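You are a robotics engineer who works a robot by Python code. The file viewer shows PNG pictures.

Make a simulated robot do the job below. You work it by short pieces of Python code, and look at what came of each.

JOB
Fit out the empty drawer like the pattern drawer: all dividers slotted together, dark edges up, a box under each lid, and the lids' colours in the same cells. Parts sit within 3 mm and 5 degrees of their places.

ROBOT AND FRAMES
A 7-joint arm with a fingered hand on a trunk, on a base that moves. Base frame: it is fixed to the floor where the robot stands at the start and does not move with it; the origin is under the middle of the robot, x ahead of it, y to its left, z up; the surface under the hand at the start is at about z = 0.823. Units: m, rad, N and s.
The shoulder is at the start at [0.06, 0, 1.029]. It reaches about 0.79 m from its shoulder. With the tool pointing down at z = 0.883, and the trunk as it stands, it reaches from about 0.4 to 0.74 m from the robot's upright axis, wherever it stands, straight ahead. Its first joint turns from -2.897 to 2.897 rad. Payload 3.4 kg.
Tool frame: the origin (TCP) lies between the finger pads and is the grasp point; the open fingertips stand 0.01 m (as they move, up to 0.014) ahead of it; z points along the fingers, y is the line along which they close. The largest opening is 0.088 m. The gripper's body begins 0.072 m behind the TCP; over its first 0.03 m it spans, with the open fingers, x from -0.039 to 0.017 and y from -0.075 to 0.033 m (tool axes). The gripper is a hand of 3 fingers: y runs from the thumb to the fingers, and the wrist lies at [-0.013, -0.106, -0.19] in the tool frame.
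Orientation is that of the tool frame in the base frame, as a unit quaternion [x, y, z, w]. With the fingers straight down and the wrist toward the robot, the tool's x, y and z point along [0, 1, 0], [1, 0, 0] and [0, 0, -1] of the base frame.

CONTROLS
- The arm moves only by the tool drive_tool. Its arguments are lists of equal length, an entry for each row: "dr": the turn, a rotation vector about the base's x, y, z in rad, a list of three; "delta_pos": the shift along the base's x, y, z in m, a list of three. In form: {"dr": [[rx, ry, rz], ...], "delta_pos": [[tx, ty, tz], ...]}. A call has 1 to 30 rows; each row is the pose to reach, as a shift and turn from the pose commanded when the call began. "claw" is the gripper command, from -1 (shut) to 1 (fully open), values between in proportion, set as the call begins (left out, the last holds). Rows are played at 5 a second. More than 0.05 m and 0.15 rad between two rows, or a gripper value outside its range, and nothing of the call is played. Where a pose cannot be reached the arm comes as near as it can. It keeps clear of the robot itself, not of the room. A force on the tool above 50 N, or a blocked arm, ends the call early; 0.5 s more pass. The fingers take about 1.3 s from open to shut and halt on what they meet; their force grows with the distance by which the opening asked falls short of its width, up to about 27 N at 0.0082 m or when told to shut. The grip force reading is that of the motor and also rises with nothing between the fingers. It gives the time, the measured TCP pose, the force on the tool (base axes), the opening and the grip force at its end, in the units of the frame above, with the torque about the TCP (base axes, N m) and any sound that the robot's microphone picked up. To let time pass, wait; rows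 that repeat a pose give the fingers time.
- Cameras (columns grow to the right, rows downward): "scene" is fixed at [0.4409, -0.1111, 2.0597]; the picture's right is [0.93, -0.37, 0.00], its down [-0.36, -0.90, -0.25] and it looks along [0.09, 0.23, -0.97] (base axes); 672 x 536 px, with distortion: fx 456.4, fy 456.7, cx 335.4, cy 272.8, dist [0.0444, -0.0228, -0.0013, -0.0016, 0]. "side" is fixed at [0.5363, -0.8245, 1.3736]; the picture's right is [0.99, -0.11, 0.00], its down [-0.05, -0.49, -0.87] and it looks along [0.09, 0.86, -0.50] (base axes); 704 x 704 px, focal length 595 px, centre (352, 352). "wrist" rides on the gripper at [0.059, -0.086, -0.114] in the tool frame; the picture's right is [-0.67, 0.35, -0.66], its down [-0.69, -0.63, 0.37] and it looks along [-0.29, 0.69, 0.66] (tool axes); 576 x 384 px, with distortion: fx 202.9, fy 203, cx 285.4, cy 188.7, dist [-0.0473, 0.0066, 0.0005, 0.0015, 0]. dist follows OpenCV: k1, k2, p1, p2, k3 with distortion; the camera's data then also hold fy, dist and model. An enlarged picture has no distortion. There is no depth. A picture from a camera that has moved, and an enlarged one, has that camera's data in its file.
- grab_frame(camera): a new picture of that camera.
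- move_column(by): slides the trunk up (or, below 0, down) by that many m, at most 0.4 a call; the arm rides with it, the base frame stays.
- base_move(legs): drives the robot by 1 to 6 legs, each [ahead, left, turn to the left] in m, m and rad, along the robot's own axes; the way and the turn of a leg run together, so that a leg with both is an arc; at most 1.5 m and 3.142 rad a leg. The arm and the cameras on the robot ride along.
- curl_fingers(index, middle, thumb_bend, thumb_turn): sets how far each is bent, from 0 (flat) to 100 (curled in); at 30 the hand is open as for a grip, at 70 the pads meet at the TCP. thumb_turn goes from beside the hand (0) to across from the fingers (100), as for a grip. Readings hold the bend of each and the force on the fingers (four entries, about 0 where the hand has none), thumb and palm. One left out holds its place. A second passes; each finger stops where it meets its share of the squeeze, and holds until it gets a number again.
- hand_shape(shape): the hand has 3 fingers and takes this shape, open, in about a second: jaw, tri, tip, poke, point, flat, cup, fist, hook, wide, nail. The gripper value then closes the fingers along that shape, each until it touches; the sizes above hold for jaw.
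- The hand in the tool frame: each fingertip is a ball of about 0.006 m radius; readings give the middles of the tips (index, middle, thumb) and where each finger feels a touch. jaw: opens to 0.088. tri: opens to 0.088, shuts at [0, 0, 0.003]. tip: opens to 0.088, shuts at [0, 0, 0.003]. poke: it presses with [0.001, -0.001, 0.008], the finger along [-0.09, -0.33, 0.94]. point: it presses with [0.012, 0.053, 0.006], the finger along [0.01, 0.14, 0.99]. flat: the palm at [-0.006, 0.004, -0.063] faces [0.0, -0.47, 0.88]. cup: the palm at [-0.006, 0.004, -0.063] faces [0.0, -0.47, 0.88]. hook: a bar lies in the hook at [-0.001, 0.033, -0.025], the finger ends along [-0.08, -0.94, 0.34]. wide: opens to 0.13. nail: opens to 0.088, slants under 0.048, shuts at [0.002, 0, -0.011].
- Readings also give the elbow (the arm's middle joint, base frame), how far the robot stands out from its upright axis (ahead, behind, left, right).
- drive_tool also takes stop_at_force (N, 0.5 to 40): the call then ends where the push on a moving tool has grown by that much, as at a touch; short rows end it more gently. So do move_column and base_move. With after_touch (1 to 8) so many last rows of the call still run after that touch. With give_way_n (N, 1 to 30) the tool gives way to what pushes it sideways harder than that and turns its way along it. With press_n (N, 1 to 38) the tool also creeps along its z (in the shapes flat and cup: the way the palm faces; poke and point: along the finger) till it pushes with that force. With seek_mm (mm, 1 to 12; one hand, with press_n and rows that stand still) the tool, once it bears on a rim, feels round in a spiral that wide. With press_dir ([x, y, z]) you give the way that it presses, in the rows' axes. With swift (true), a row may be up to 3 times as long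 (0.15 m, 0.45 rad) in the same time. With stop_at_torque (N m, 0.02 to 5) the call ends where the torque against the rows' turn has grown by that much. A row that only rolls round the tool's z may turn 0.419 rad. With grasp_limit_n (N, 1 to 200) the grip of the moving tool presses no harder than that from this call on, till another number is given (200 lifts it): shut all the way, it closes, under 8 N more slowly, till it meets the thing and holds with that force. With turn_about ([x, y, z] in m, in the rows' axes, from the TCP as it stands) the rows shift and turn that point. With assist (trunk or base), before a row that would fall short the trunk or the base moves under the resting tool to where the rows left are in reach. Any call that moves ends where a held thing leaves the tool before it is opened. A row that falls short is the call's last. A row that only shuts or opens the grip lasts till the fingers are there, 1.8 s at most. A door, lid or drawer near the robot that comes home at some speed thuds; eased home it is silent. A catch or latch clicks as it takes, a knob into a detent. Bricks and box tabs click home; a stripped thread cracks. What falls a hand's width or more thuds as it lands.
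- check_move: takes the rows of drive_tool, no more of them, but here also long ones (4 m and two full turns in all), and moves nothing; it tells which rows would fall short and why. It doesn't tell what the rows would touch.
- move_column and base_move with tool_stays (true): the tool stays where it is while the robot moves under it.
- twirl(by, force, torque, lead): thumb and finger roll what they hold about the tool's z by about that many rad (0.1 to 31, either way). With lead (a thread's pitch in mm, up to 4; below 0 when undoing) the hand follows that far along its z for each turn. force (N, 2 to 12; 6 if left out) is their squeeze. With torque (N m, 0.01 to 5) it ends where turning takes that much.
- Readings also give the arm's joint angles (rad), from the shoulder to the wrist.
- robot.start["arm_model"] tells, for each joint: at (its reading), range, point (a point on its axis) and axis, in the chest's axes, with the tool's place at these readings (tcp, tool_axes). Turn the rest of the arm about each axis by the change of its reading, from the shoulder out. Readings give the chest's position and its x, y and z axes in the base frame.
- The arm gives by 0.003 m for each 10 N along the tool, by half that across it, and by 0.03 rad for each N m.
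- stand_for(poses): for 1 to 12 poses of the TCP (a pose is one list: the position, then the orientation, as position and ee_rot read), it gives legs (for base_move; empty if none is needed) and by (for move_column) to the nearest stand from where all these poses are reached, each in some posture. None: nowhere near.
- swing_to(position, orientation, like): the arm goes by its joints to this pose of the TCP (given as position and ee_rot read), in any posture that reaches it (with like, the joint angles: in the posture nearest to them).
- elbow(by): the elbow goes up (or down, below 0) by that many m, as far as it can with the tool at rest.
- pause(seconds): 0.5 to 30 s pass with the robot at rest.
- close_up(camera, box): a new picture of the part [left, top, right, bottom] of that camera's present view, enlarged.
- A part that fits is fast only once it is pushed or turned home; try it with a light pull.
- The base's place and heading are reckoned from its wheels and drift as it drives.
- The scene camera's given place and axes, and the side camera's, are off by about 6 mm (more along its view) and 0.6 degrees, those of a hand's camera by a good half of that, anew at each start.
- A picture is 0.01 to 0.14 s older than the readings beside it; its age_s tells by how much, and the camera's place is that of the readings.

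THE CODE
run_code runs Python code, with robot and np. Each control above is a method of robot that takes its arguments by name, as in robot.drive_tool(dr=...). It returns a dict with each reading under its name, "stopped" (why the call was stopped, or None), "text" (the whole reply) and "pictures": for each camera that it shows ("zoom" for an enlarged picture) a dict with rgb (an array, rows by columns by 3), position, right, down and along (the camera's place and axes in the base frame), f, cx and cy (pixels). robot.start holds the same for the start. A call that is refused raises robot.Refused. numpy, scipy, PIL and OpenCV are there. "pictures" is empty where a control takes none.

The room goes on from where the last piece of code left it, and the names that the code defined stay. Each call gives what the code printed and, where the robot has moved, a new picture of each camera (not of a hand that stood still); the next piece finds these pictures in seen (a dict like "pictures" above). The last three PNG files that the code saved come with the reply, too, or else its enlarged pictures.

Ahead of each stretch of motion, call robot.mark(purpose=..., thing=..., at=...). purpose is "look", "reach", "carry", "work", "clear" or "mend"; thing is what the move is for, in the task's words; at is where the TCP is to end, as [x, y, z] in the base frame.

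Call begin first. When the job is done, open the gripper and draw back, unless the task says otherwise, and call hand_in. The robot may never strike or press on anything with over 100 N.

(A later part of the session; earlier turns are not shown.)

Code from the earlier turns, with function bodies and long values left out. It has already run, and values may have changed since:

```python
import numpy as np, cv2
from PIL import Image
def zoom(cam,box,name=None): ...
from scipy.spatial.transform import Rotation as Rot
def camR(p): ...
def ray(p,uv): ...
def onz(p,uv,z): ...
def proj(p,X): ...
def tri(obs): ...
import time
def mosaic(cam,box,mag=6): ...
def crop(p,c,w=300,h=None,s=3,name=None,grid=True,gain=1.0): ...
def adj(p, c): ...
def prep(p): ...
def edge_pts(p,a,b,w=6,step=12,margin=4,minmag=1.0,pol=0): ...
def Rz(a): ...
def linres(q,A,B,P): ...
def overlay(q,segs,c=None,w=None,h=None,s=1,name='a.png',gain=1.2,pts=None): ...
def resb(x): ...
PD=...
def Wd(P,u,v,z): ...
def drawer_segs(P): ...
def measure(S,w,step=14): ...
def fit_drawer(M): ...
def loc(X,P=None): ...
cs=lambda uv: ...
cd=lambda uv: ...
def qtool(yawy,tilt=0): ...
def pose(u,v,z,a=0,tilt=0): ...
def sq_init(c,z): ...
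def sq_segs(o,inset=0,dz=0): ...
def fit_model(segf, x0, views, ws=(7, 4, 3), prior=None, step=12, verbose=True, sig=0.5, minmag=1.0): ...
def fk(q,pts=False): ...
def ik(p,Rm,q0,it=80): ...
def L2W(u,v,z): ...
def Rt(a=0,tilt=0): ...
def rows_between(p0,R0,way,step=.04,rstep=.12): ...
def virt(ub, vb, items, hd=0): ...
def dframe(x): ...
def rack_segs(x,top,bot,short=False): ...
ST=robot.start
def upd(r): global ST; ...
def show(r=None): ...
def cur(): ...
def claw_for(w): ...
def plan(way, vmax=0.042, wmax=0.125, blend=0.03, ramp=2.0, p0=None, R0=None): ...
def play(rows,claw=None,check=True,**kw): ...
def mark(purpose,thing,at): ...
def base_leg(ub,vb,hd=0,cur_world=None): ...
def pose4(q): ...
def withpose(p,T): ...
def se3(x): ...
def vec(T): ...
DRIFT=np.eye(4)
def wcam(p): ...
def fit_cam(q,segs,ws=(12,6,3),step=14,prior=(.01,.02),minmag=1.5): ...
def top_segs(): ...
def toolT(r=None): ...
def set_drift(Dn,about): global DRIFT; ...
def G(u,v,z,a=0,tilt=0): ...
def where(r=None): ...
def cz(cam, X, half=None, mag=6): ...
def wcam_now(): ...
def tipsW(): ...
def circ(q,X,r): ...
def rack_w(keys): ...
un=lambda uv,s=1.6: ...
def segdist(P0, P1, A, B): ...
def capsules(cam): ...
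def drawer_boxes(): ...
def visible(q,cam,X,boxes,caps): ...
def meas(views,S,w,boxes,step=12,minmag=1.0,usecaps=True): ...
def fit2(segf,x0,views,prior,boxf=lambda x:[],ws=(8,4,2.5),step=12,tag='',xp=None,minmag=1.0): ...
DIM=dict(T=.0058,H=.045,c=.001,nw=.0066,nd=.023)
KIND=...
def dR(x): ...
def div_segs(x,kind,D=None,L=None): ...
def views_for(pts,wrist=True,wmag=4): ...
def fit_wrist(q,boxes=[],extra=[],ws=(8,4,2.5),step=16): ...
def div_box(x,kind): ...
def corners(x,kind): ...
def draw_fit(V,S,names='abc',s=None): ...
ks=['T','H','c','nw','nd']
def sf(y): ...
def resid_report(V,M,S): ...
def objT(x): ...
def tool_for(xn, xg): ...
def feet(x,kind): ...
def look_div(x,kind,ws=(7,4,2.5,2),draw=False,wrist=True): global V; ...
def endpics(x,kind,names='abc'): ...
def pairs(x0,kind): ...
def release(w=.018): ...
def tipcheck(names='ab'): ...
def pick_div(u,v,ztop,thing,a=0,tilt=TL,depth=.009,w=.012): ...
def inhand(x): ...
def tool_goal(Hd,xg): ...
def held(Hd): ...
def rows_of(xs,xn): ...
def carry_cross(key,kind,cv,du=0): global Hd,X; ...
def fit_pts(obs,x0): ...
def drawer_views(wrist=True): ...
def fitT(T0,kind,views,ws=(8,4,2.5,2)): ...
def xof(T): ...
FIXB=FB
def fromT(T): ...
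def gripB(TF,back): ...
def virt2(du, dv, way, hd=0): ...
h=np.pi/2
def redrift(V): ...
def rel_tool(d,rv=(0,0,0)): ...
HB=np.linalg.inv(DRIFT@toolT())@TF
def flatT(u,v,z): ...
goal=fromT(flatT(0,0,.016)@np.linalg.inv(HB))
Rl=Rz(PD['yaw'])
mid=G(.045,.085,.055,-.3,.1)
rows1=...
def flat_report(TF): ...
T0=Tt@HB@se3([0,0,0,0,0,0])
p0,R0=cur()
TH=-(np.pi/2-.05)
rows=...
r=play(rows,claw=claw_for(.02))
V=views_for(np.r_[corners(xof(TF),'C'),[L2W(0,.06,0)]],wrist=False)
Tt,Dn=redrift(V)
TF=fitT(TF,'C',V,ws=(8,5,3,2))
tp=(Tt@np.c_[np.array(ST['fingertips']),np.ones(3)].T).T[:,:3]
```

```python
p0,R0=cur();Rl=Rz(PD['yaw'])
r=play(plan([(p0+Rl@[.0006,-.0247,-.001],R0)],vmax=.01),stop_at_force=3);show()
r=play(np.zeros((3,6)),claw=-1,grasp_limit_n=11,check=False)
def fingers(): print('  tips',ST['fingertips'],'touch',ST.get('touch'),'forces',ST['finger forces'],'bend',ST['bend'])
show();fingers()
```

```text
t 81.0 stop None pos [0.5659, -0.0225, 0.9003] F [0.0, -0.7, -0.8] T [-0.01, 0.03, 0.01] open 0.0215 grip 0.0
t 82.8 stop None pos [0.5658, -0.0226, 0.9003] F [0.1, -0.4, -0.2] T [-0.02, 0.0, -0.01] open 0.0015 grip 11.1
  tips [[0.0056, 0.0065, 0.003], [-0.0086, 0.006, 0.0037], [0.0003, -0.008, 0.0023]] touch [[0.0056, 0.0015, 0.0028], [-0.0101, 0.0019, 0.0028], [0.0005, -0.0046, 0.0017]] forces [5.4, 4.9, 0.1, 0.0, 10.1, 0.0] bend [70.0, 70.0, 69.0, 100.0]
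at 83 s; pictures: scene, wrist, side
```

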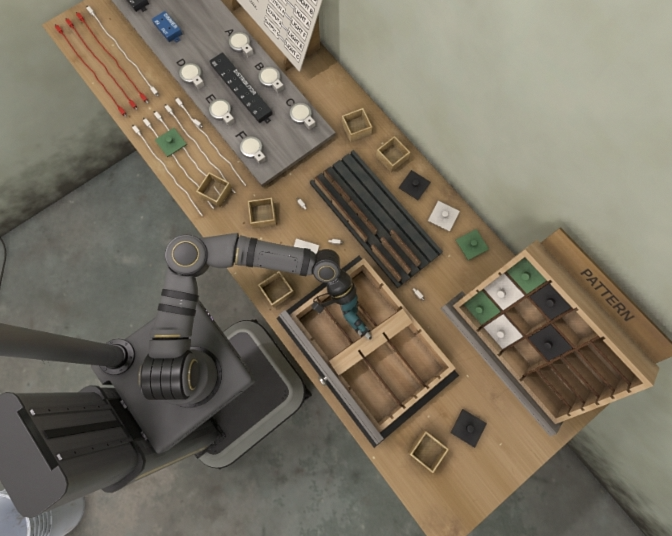

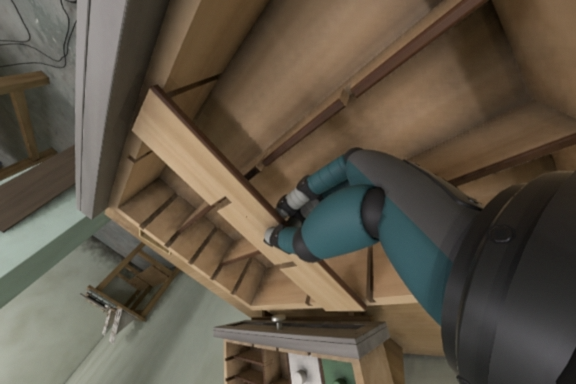

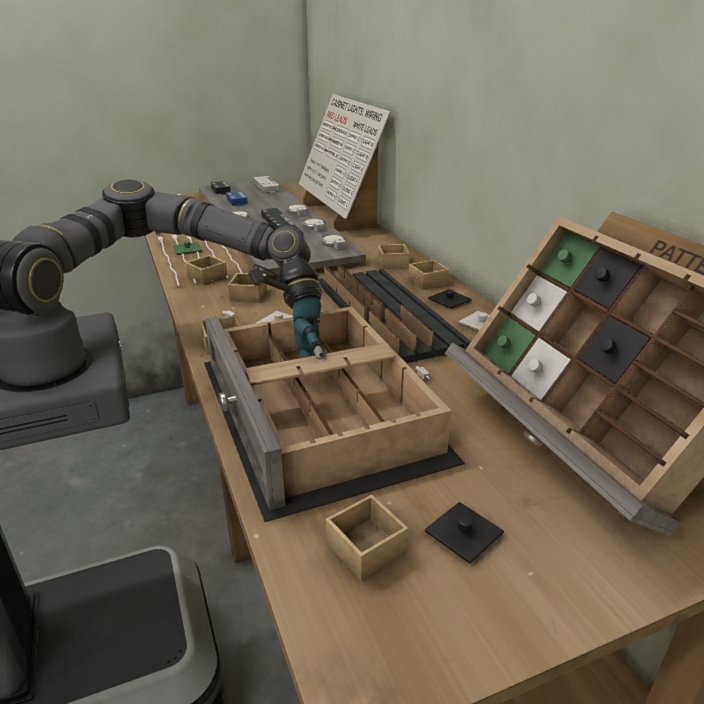

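```python
Hd=np.linalg.inv(DRIFT@toolT())@flatT(0,.0004,.003)
xg=np.array([0.0002,PD['c1'],.0435+.008,np.pi/2,0,0]);pg,Rg=tool_goal(Hd,xg)
p0,R0=cur()
mark('carry','cross divider',pg-[0,0,.072])
rows=plan([(p0+Rl@[.003,0,.025],R0),G(.005,.06,.068,h,-.7),(pg+Rl@[.003,0,.016],Rg),(pg,Rg)],vmax=.025,wmax=.1,blend=[.012,.03,.01],ramp=3);print(len(rows))
r=play(rows);show();fingers();print(ST['joint angles'])
X=look_div(held(Hd),'C',ws=(16,10,6,4,2.5,2),draw=True)
```

```text
20
t 87.3 stop None pos [0.5439, 0.0555, 0.9393] F [0.5, -0.8, -0.4] T [0.02, -0.02, 0.01] open 0.0014 grip 11.1
  tips [[0.0056, 0.0065, 0.003], [-0.0092, 0.0051, 0.003], [0.0009, -0.0082, 0.0016]] touch [[0.0044, 0.0026, 0.0027], [-0.0096, 0.0008, 0.0031], [0.0007, -0.0034, 0.0029]] forces [5.7, 4.2, 0.0, 0.0, 9.9, 0.0] bend [70.0, 71.0, 69.0, 100.0]
[-0.075, 0.833, -0.92, 1.353, -2.037, -1.817, 0.688]
  wrist n 98 med 0.11 inl 0.98 corr [-1.5421 -0.2747 -1.2884  4.2555 -0.162  -3.526 ]
   {'S': (12, 0.54, 0.83), 'D': (88, 0.69, 0.69), 'W': (38, 0.52, 0.68)}
  pose [  -1.84   92.9    52.8  1546.08   26.61   -2.46] 
  feet [[-117.67, 95.87, 12.37], [111.68, 90.2, 6.26]]
at 87 s; pictures: scene, wrist, side, a.png, b.png, c.png
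```

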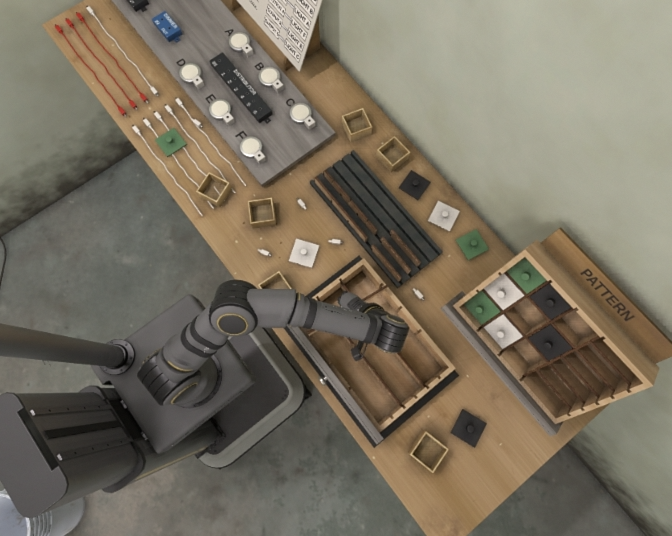

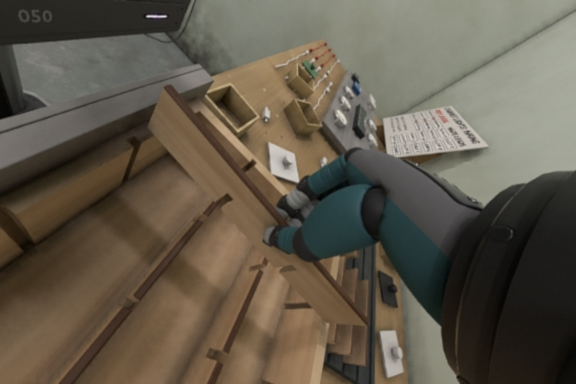

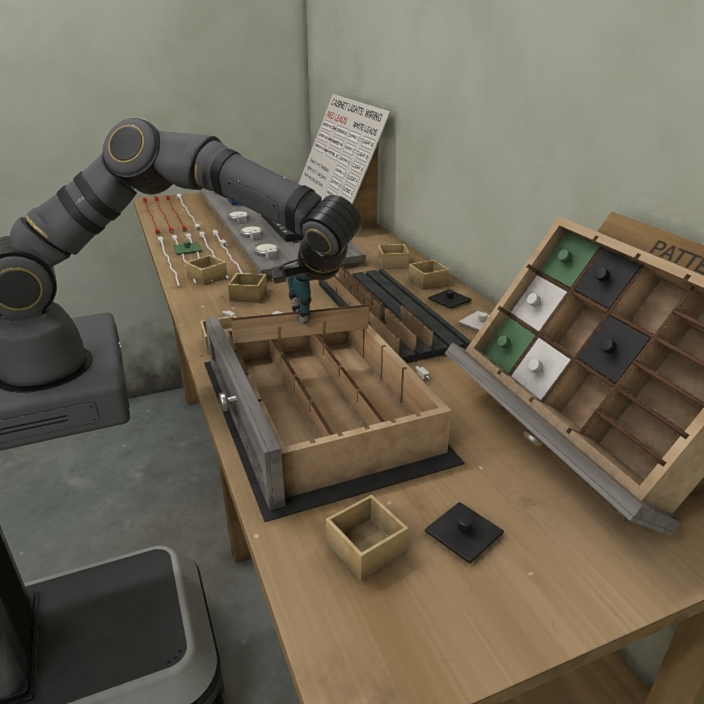

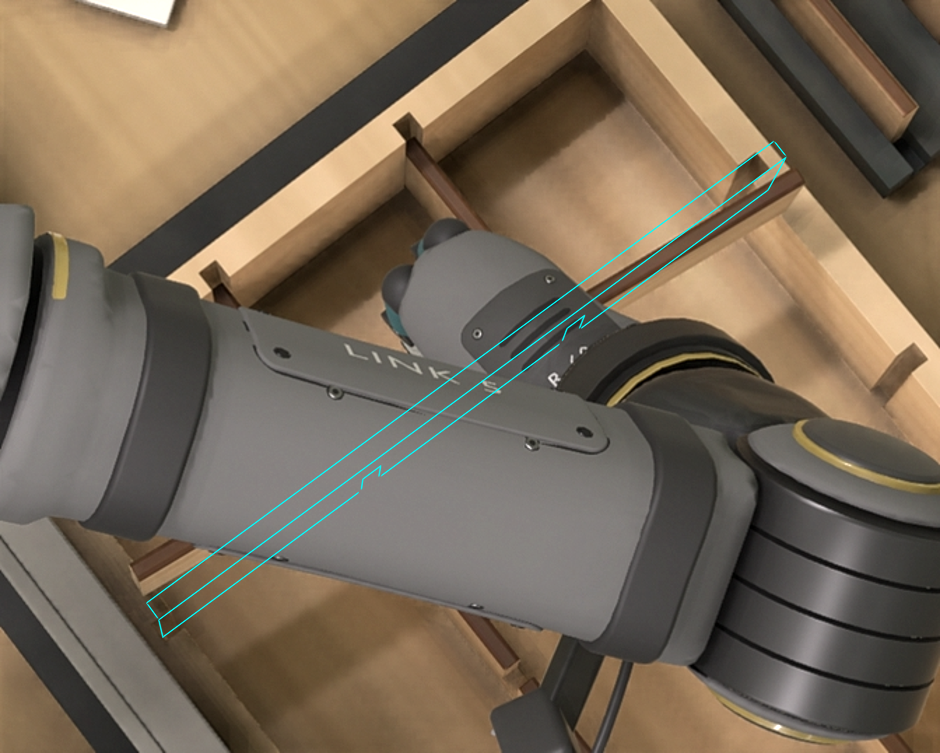

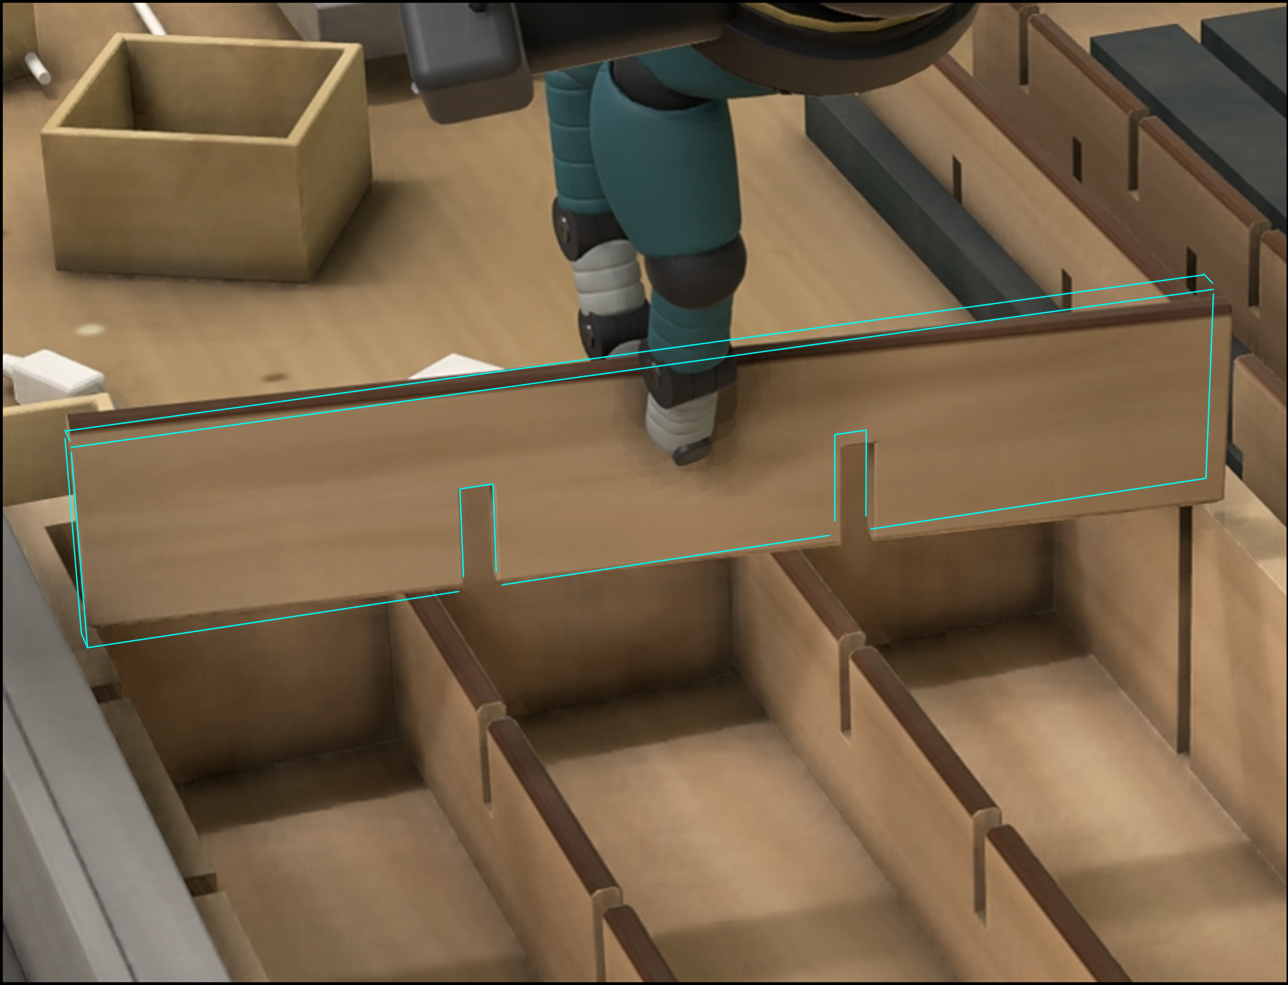

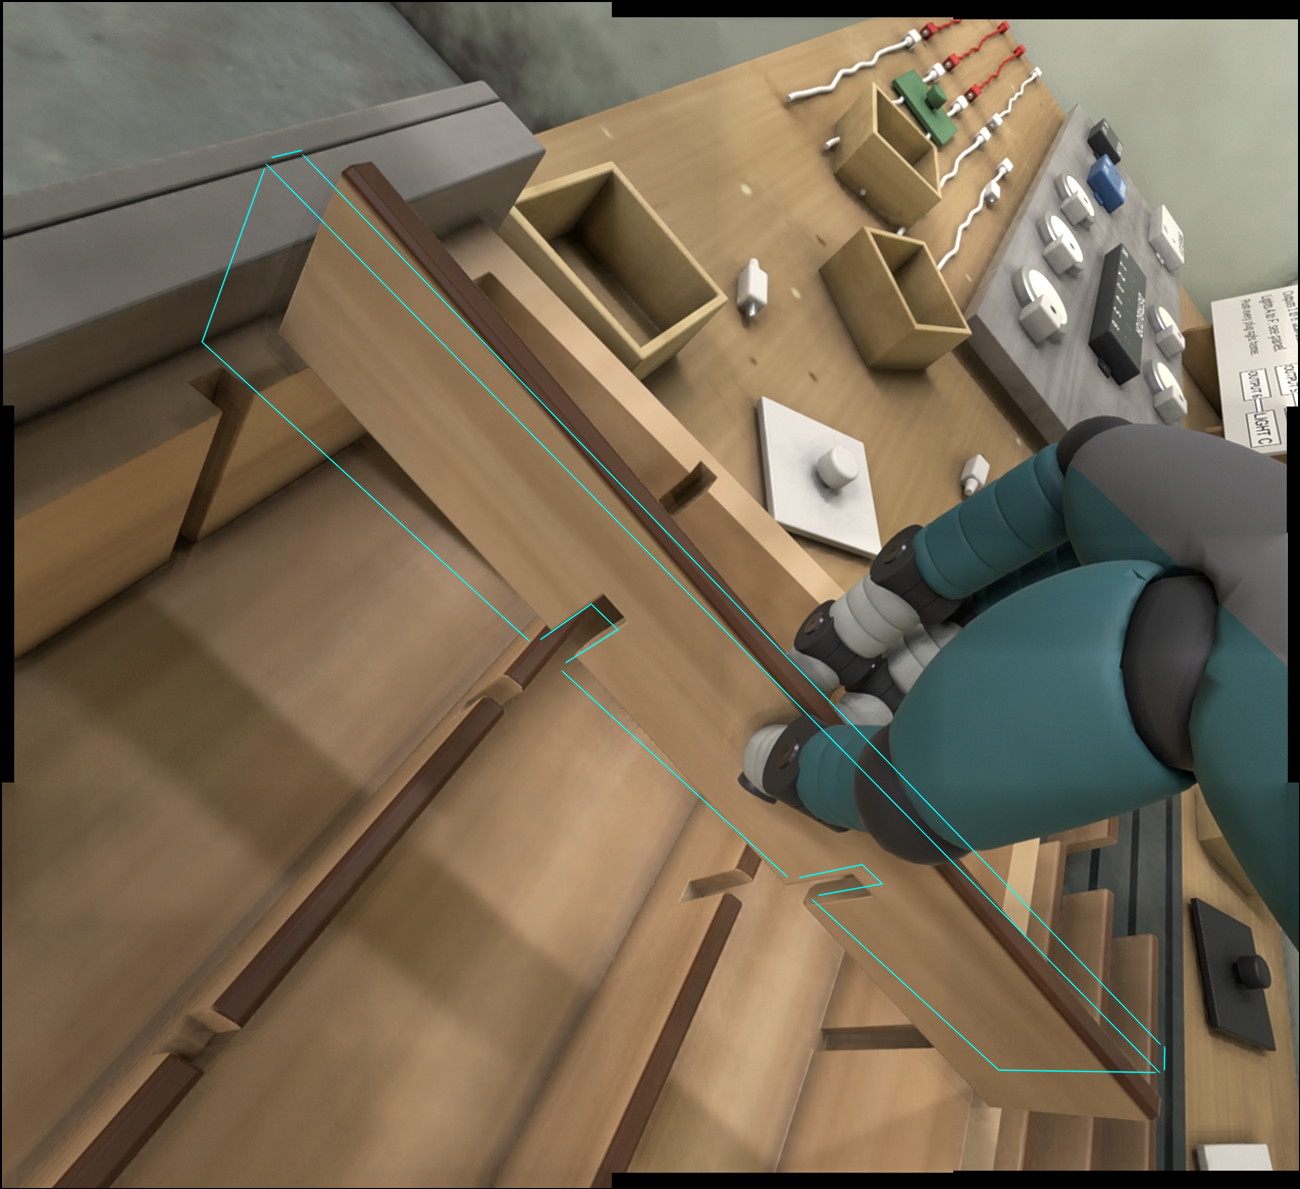

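```python
from scipy.optimize import differential_evolution
def edge_field(q):
    if 'dt' not in q:
        g=prep(q);gx=cv2.Sobel(g,cv2.CV_32F,1,0);gy=cv2.Sobel(g,cv2.CV_32F,0,1);m=(gx**2+gy**2);k=m.argmax(2)
        ii,jj=np.indices(k.shape);gx=gx[ii,jj,k];gy=gy[ii,jj,k]
        e=cv2.Canny(np.clip(gx*4,-3e4,3e4).astype(np.int16),np.clip(gy*4,-3e4,3e4).astype(np.int16),30,60,L2gradient=True)>0
        ang=np.mod(np.arctan2(gy,gx),np.pi);D=[]
        for b in range(12):
            d=np.abs(np.mod(ang-b*np.pi/12+np.pi/2,np.pi)-np.pi/2)<np.pi/12
            D.append(cv2.distanceTransform((~(e&d)).astype(np.uint8),cv2.DIST_L2,3))
        q['dt']=np.array(D)
    return q['dt']
def coarse(T0,segT,views,pivot,lim=(.004,.25),cap=10,seed=0,boxes=None):
    # T0: object pose; turns about the world point pivot. segT(T)-> segments
    S=segT(T0);Ti=np.linalg.inv(T0);data=[]
    for k,q in views.items():
        caps=capsules(k[0]);P=[];Dv=[];Wt=[]
        for s in S:
            if s[2] is not None and not s[2](q['position']): continue
            L=np.linalg.norm(s[1]-s[0]);n=max(1,int(L/.005));X_=s[0]+np.outer((np.arange(n)+.5)/n,s[1]-s[0]);ok=visible(q,k,X_,drawer_boxes()+FIXB+(boxes or []),caps)
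            P+=list(X_[ok]);Dv+=[(s[1]-s[0])/L]*int(ok.sum());Wt+=[3 if L<.05 else 1]*int(ok.sum())
        if P: data.append((q,np.array(P),np.array(Dv),np.array(Wt),edge_field(q),camR(q)))
    def cost(y):
        R=Rot.from_rotvec(y[3:]).as_matrix();c=0
        for q,P,Dv,Wt,D,Rc in data:
            A=((P-pivot)@R.T+pivot+y[:3]-q['position'])@Rc.T;B=A+(Dv@R.T)@Rc.T*.001
            a=A[:,:2]/A[:,2:]*q['f']+[q['cx'],q['cy']];b=B[:,:2]/B[:,2:]*q['f']+[q['cx'],q['cy']];d=b-a
            bi=np.round(np.mod(np.arctan2(d[:,1],d[:,0])+np.pi/2,np.pi)/(np.pi/12)).astype(int)%12
            x=np.round(a[:,0]).astype(int);yv=np.round(a[:,1]).astype(int);ok=(x>=0)&(yv>=0)&(x<D.shape[2])&(yv<D.shape[1])
            v=np.full(len(P),cap*.7);v[ok]=np.minimum(D[bi[ok],yv[ok],x[ok]],cap);c+=(np.sqrt(v+.5)*Wt).sum()
        return c
    lim=np.broadcast_to(lim[0],3).tolist()+np.broadcast_to(lim[1],3).tolist()
    s=differential_evolution(cost,[(-l,l) for l in lim],seed=seed,popsize=25,maxiter=120,tol=1e-3,polish=False,x0=np.zeros(6))
    T=np.eye(4);T[:3,:3]=Rot.from_rotvec(s.x[3:]).as_matrix();T[:3,3]=pivot+s.x[:3]-T[:3,:3]@pivot;return T@T0
t0=time.time()
T1=coarse(objT(held(Hd)),lambda T:div_segs(xof(T),'C'),V,(DRIFT@toolT())[:3,3],lim=(.004,[.15,.15,.25]));print(xof(T1)*1000,time.time()-t0)
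PRI=np.array([.003,.003,.003,.02,.03,.05])
X=fit2(lambda y:div_segs(y,'C'),xof(T1),V,PRI,ws=(5,3,2));print(np.round(X*1000,2),np.round(feet(X,'C'),2).tolist());resid_report(V,fit2.M,fit2.S)
print({k:V[k]['age_s'] for k in V})
for k in 'DW':
    x=fit2(lambda y:div_segs(y,'C'),X,{k:V[k]},np.array([.0005,.0005,.0005,.05,.05,.05]),ws=(8,5,3,2));print(k,np.round(x*1000,2))
draw_fit(V,div_segs(X,'C'),s=.8)
```

```text
[  -0.7813   94.5001   50.4404 1447.0162   18.0847  -27.1099] 8.960671663284302
   {'S': (23, 0.19, 1.0), 'D': (144, 0.58, 0.78), 'W': (185, 0.62, 0.89)}
[  -0.58   94.18   50.33 1448.75   18.22  -34.29] [[-115.06, 109.73, 8.95], [112.69, 81.79, 4.77]]
S band0:0.2(9) band13:0.2(8) bot15:-0.2(5) endv21:0.4(1)
D sil1:1.7(4) band13:0.6(60) bot15:-0.3(19) bot16:-0.2(12) bot17:1.5(13) endv18:0.1(10) notch19:1.2(4) notch20:1.3(4) endv21:1.1(7) notch22:0.1(4) notch23:-0.1(4) nceil24:1.1(1) nceil25:-0.6(1) endt28:-0.1(1)
W band0:0.1(41) band13:-0.7(47) bot15:-0.5(20) bot16:-0.3(24) bot17:0.2(32) endv18:-0.2(13) notch19:0.3(1) endv21:0.8(2) notch22:0.8(2) notch23:0.0(2) endt26:-0.1(1)
{'S': 0.114, 'D': 0.083, 'W': 0.041}
   {'D': (195, 0.5, 0.77)}
D [  -0.48   94.94   50.32 1452.24   22.56  -23.8 ]
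   {'W': (188, 0.36, 0.94)}
W [  -0.86   94.3    50.08 1446.28   16.56  -35.07]
at 87 s; pictures: a.png, b.png, c.png
```

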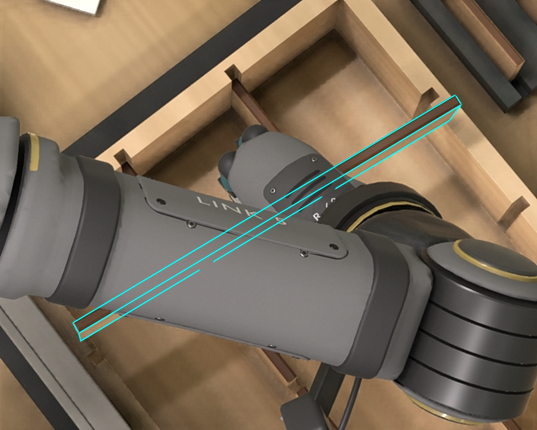

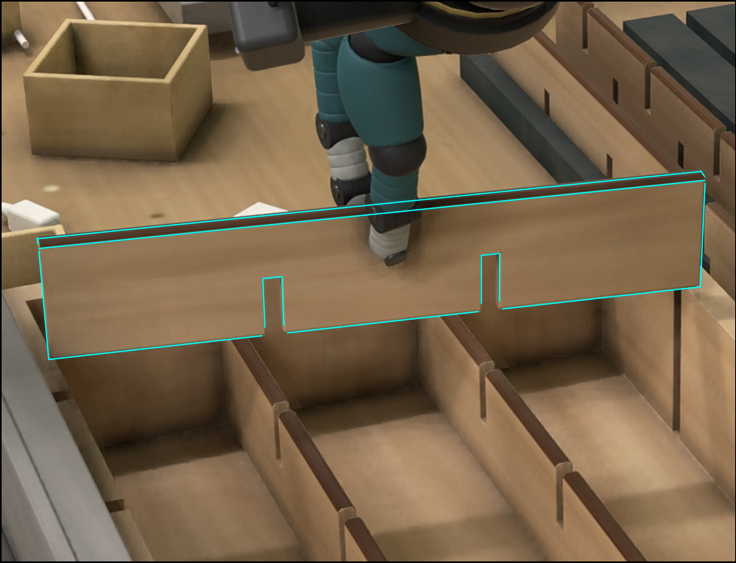

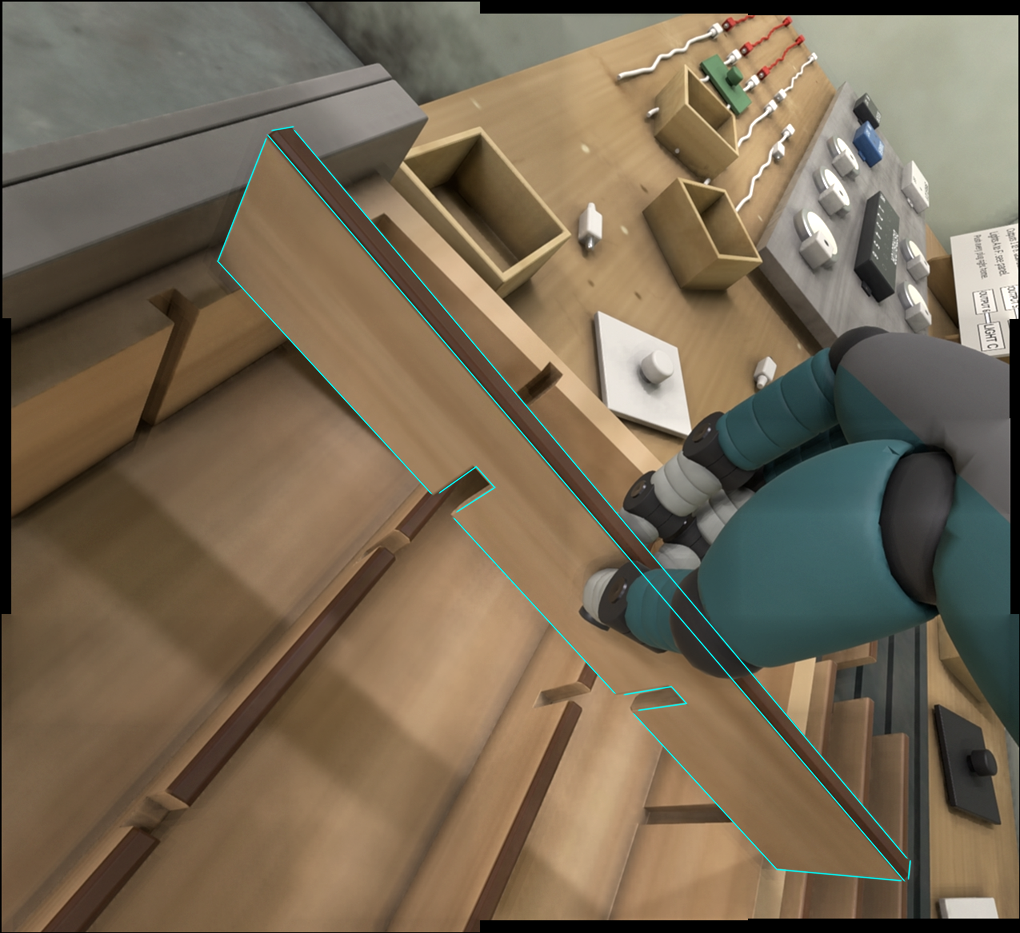

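```python
def look2(x0,kind,lim=(.002,.04),**kw):
    global V
    V=views_for(corners(x0,kind));V['W']=fit_wrist(V['W'],div_box(x0,kind),extra=placed_segs())
    T1=coarse(objT(x0),lambda T:div_segs(xof(T),kind),V,(DRIFT@toolT())[:3,3],lim=lim,cap=6)
    x=fit2(lambda y:div_segs(y,kind),xof(T1),V,PRI,ws=(4,2.5,2))
    print('  pose',np.round(x*1000,2),'\n  feet',np.round(feet(x,kind),2).tolist());return x
def placed_segs(): return []
xg=np.array([0.0001,PD['c1'],.0435+.0038,np.pi/2,0,0])
r=play(plan([tool_for(X,xg)],vmax=.004,wmax=.04));show();fingers();print(ST['joint angles'])
X=look2(xg,'C',lim=(.003,.08));endpics(X,'C');resid_report(V,fit2.M,fit2.S)
```

```text
t 89.1 stop None pos [0.5446, 0.056, 0.9366] F [0.0, 0.2, 0.8] T [-0.01, 0.02, 0.02] open 0.0011 grip 11.1
  tips [[0.0056, 0.0065, 0.003], [-0.0092, 0.0051, 0.003], [0.0002, -0.008, 0.0028]] touch [[0.0049, 0.003, 0.0035], [-0.009, 0.0005, 0.0036], [0.0001, -0.0043, 0.0027]] forces [5.6, 4.4, 0.1, 0.1, 10.1, 0.1] bend [70.0, 71.0, 69.0, 100.0]
[-0.084, 0.853, -0.911, 1.307, -2.086, -1.834, 0.611]
  wrist n 104 med 0.11 inl 0.92 corr [-1.0324  1.2182 -1.339  -0.9909 -0.0089 -1.9359]
   {'S': (23, 0.57, 0.96), 'D': (201, 0.81, 0.61), 'W': (168, 0.36, 0.87)}
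  pose [   1.42   96.26   47.5  1585.16    5.15   -2.68] 
  feet [[-113.54, 94.73, 4.59], [115.93, 98.02, 3.41]]
S band0:-0.6(10) band13:-0.5(8) bot15:-0.7(4) endt28:0.1(1)
D sil1:1.0(47) endv5:-1.1(9) band13:-0.2(56) bot15:-0.9(19) bot16:-1.1(18) bot17:0.1(20) endv18:-1.3(4) notch19:1.0(4) notch20:1.3(4) endv21:1.1(9) notch22:0.1(4) notch23:-0.2(4) nceil24:0.4(1) endb27:1.2(1) endt28:-0.4(1)
W band0:0.5(33) band13:-0.1(45) bot15:0.4(18) bot16:-0.4(18) bot17:0.1(32) endv18:-0.1(13) notch20:0.4(4) notch22:-0.2(1) notch23:-0.0(3) endt26:0.3(1)
at 89 s; pictures: scene, wrist, side, a.png
```

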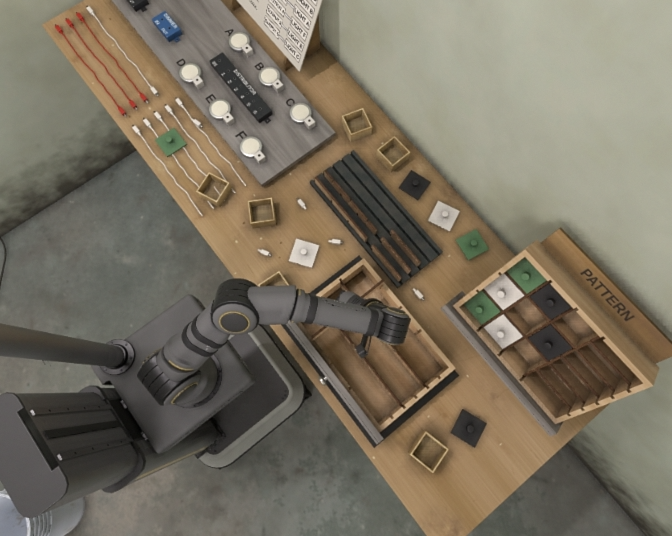

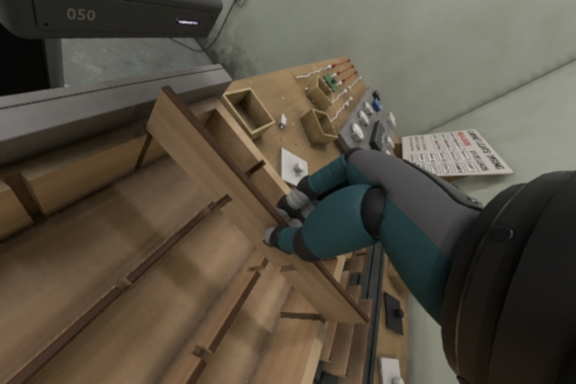

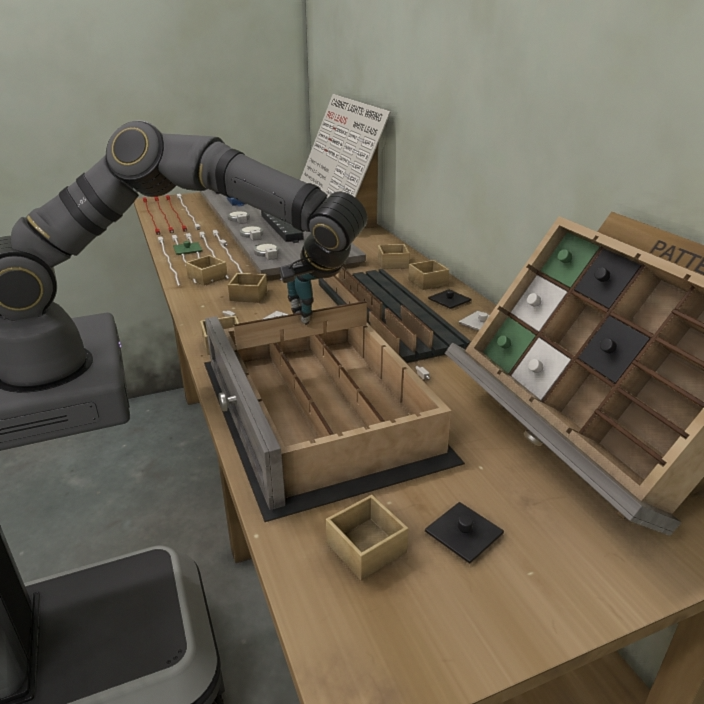

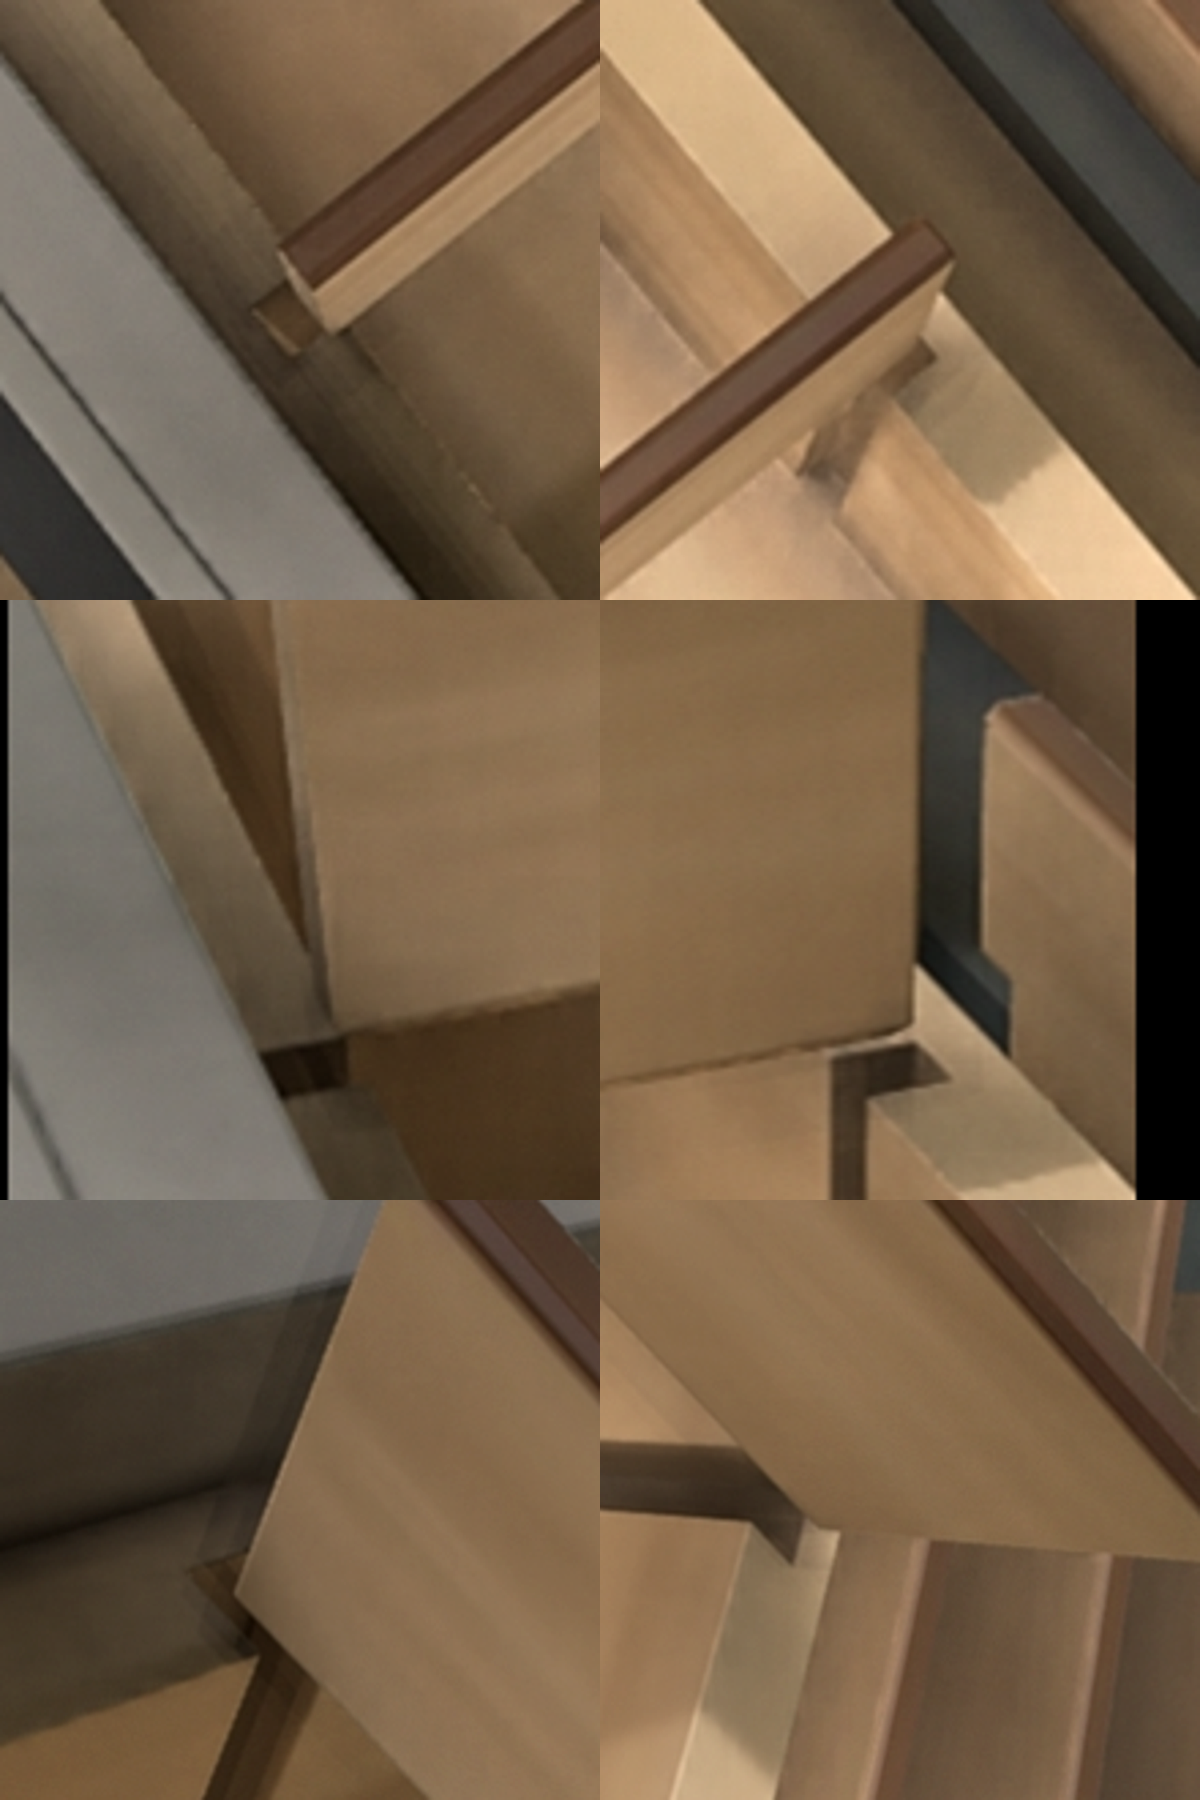

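```python
def sf(y): return div_segs(y[:6],'C',dict(zip(ks,y[6:11])),y[11])
y0=np.r_[X,[DIM[k] for k in ks],KIND['C']['L']]
y=fit2(sf,y0,V,np.r_[PRI,.0001,.001,.0003,.001,.001,.001],ws=(3,2.5,2));print(np.round(y*1000,2));resid_report(V,fit2.M,fit2.S)
F=dframe(X)
im=[crop(V['D'],proj(V['D'],F(0,s,-.033))[0],w=130,h=130,s=4.5,gain=1.4)[0] for s in(.038,-.038)]
im2=[crop(V['W'],proj(V['W'],F(0,s,-.033))[0],w=180,h=180,s=3.25,gain=1.3)[0] for s in(.038,-.038)]
Image.fromarray(np.concatenate([np.concatenate(im,1),np.concatenate(im2,1)],0)).save('a.png')
```

```text
{'S': (23, 0.8, 0.91), 'D': (196, 0.2, 0.89), 'W': (173, 0.32, 0.86)}
[   1.29   96.28   48.04 1585.08    4.06   -9.32    6.12   44.51    1.58    6.86   21.97  229.26]
S band0:-0.9(10) band13:-0.5(8) bot15:-1.1(4) endt28:0.3(1)
D sil1:0.0(54) endv5:-1.3(9) band13:-0.2(56) bot15:-0.1(18) bot16:-0.1(15) bot17:-0.1(12) endv18:-1.3(4) notch19:-0.0(4) notch20:0.3(4) endv21:0.1(10) notch22:0.0(4) notch23:-0.2(4) nceil25:0.7(1) endt28:-1.7(1)
W band0:0.2(39) band13:0.2(45) bot15:0.3(18) bot16:-0.3(16) bot17:0.5(32) endv18:0.6(13) notch19:0.2(1) notch20:-1.0(3) notch22:-0.7(1) notch23:0.1(3) nceil25:-0.2(2)
at 89 s; pictures: a.png
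```

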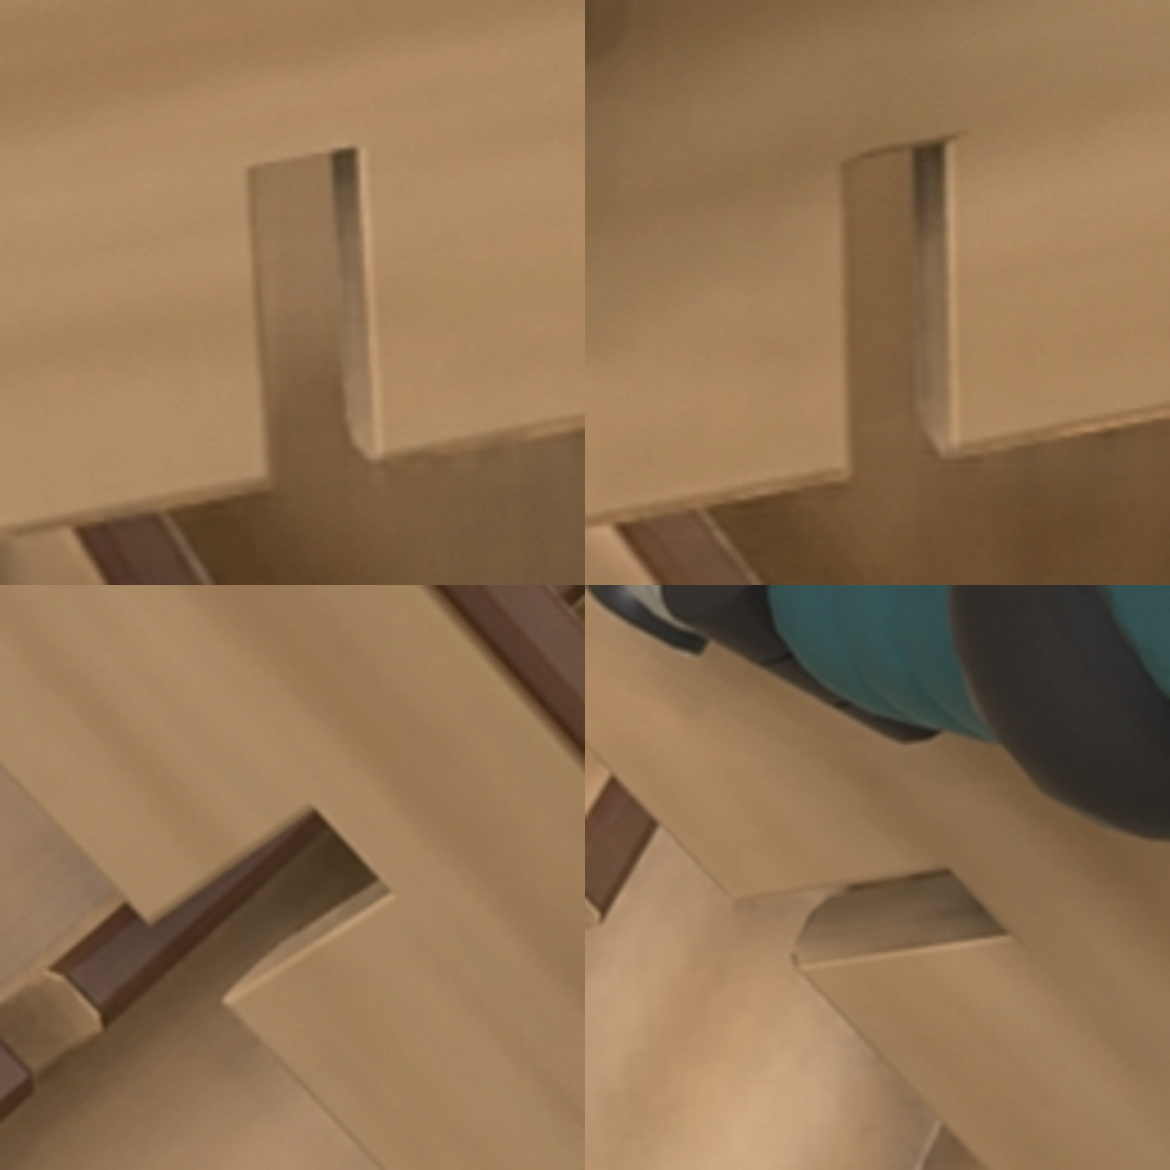

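```python
DIML=dict(DIM);DIMC=dict(T=.00605,H=.0442,c=.0014,nw=.0068,nd=.022);KIND['C']['L']=KIND['N']['L']=.2292
_ds=div_segs
def div_segs(x,kind,D=None,L=None): return _ds(x,kind,D or (DIMC if kind in'CN' else DIML),L)
def feet(x,kind):
    F=dframe(x);L=KIND[kind]['L'];return np.array([loc(F(0,s*L/2,-.0448)) for s in(1,-1)])*1000
X=fit2(lambda y:div_segs(y,'C'),y[:6],V,PRI,ws=(3,2));print(np.round(X*1000,2),feet(X,'C'))
xg=np.array([0.0001,.0960,.0448+.0015,np.pi/2-.002,X[4],X[5]])
r=play(rows_of([(X+xg)/2,xg,xg],X));show();fingers()
X=look2(xg,'C');endpics(X,'C')
```

```text
{'S': (23, 0.82, 0.91), 'D': (202, 0.35, 0.9), 'W': (172, 0.3, 0.89)}
[   1.34   96.26   47.87 1585.85    4.98   -6.86] [[-113.4758   94.8437    3.6412]
 [ 115.6954   98.2935    2.4994]]
t 89.8 stop None pos [0.5435, 0.0562, 0.9358] F [0.0, -0.9, -0.5] T [0.03, -0.02, 0.01] open 0.0011 grip 11.1
  tips [[0.0056, 0.0065, 0.003], [-0.0092, 0.0051, 0.003], [0.0002, -0.008, 0.0028]] touch [[0.0054, 0.0011, 0.0023], [-0.0093, 0.0007, 0.0029], [0.0, -0.0037, 0.003]] forces [5.6, 4.4, 0.1, 0.0, 10.1, 0.1] bend [70.0, 71.0, 69.0, 100.0]
  wrist n 101 med 0.11 inl 0.96 corr [-0.7365  0.4601 -1.7862  5.1299 -0.8088 -1.3692]
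   {'S': (21, 0.28, 0.95), 'D': (204, 0.38, 0.93), 'W': (168, 0.44, 0.77)}
  pose [   0.56   95.36   46.7  1574.83    6.67  -13.91] 
  feet [[-114.34, 95.52, 2.67], [114.85, 96.45, 1.14]]
at 90 s; pictures: scene, wrist, side, a.png
```

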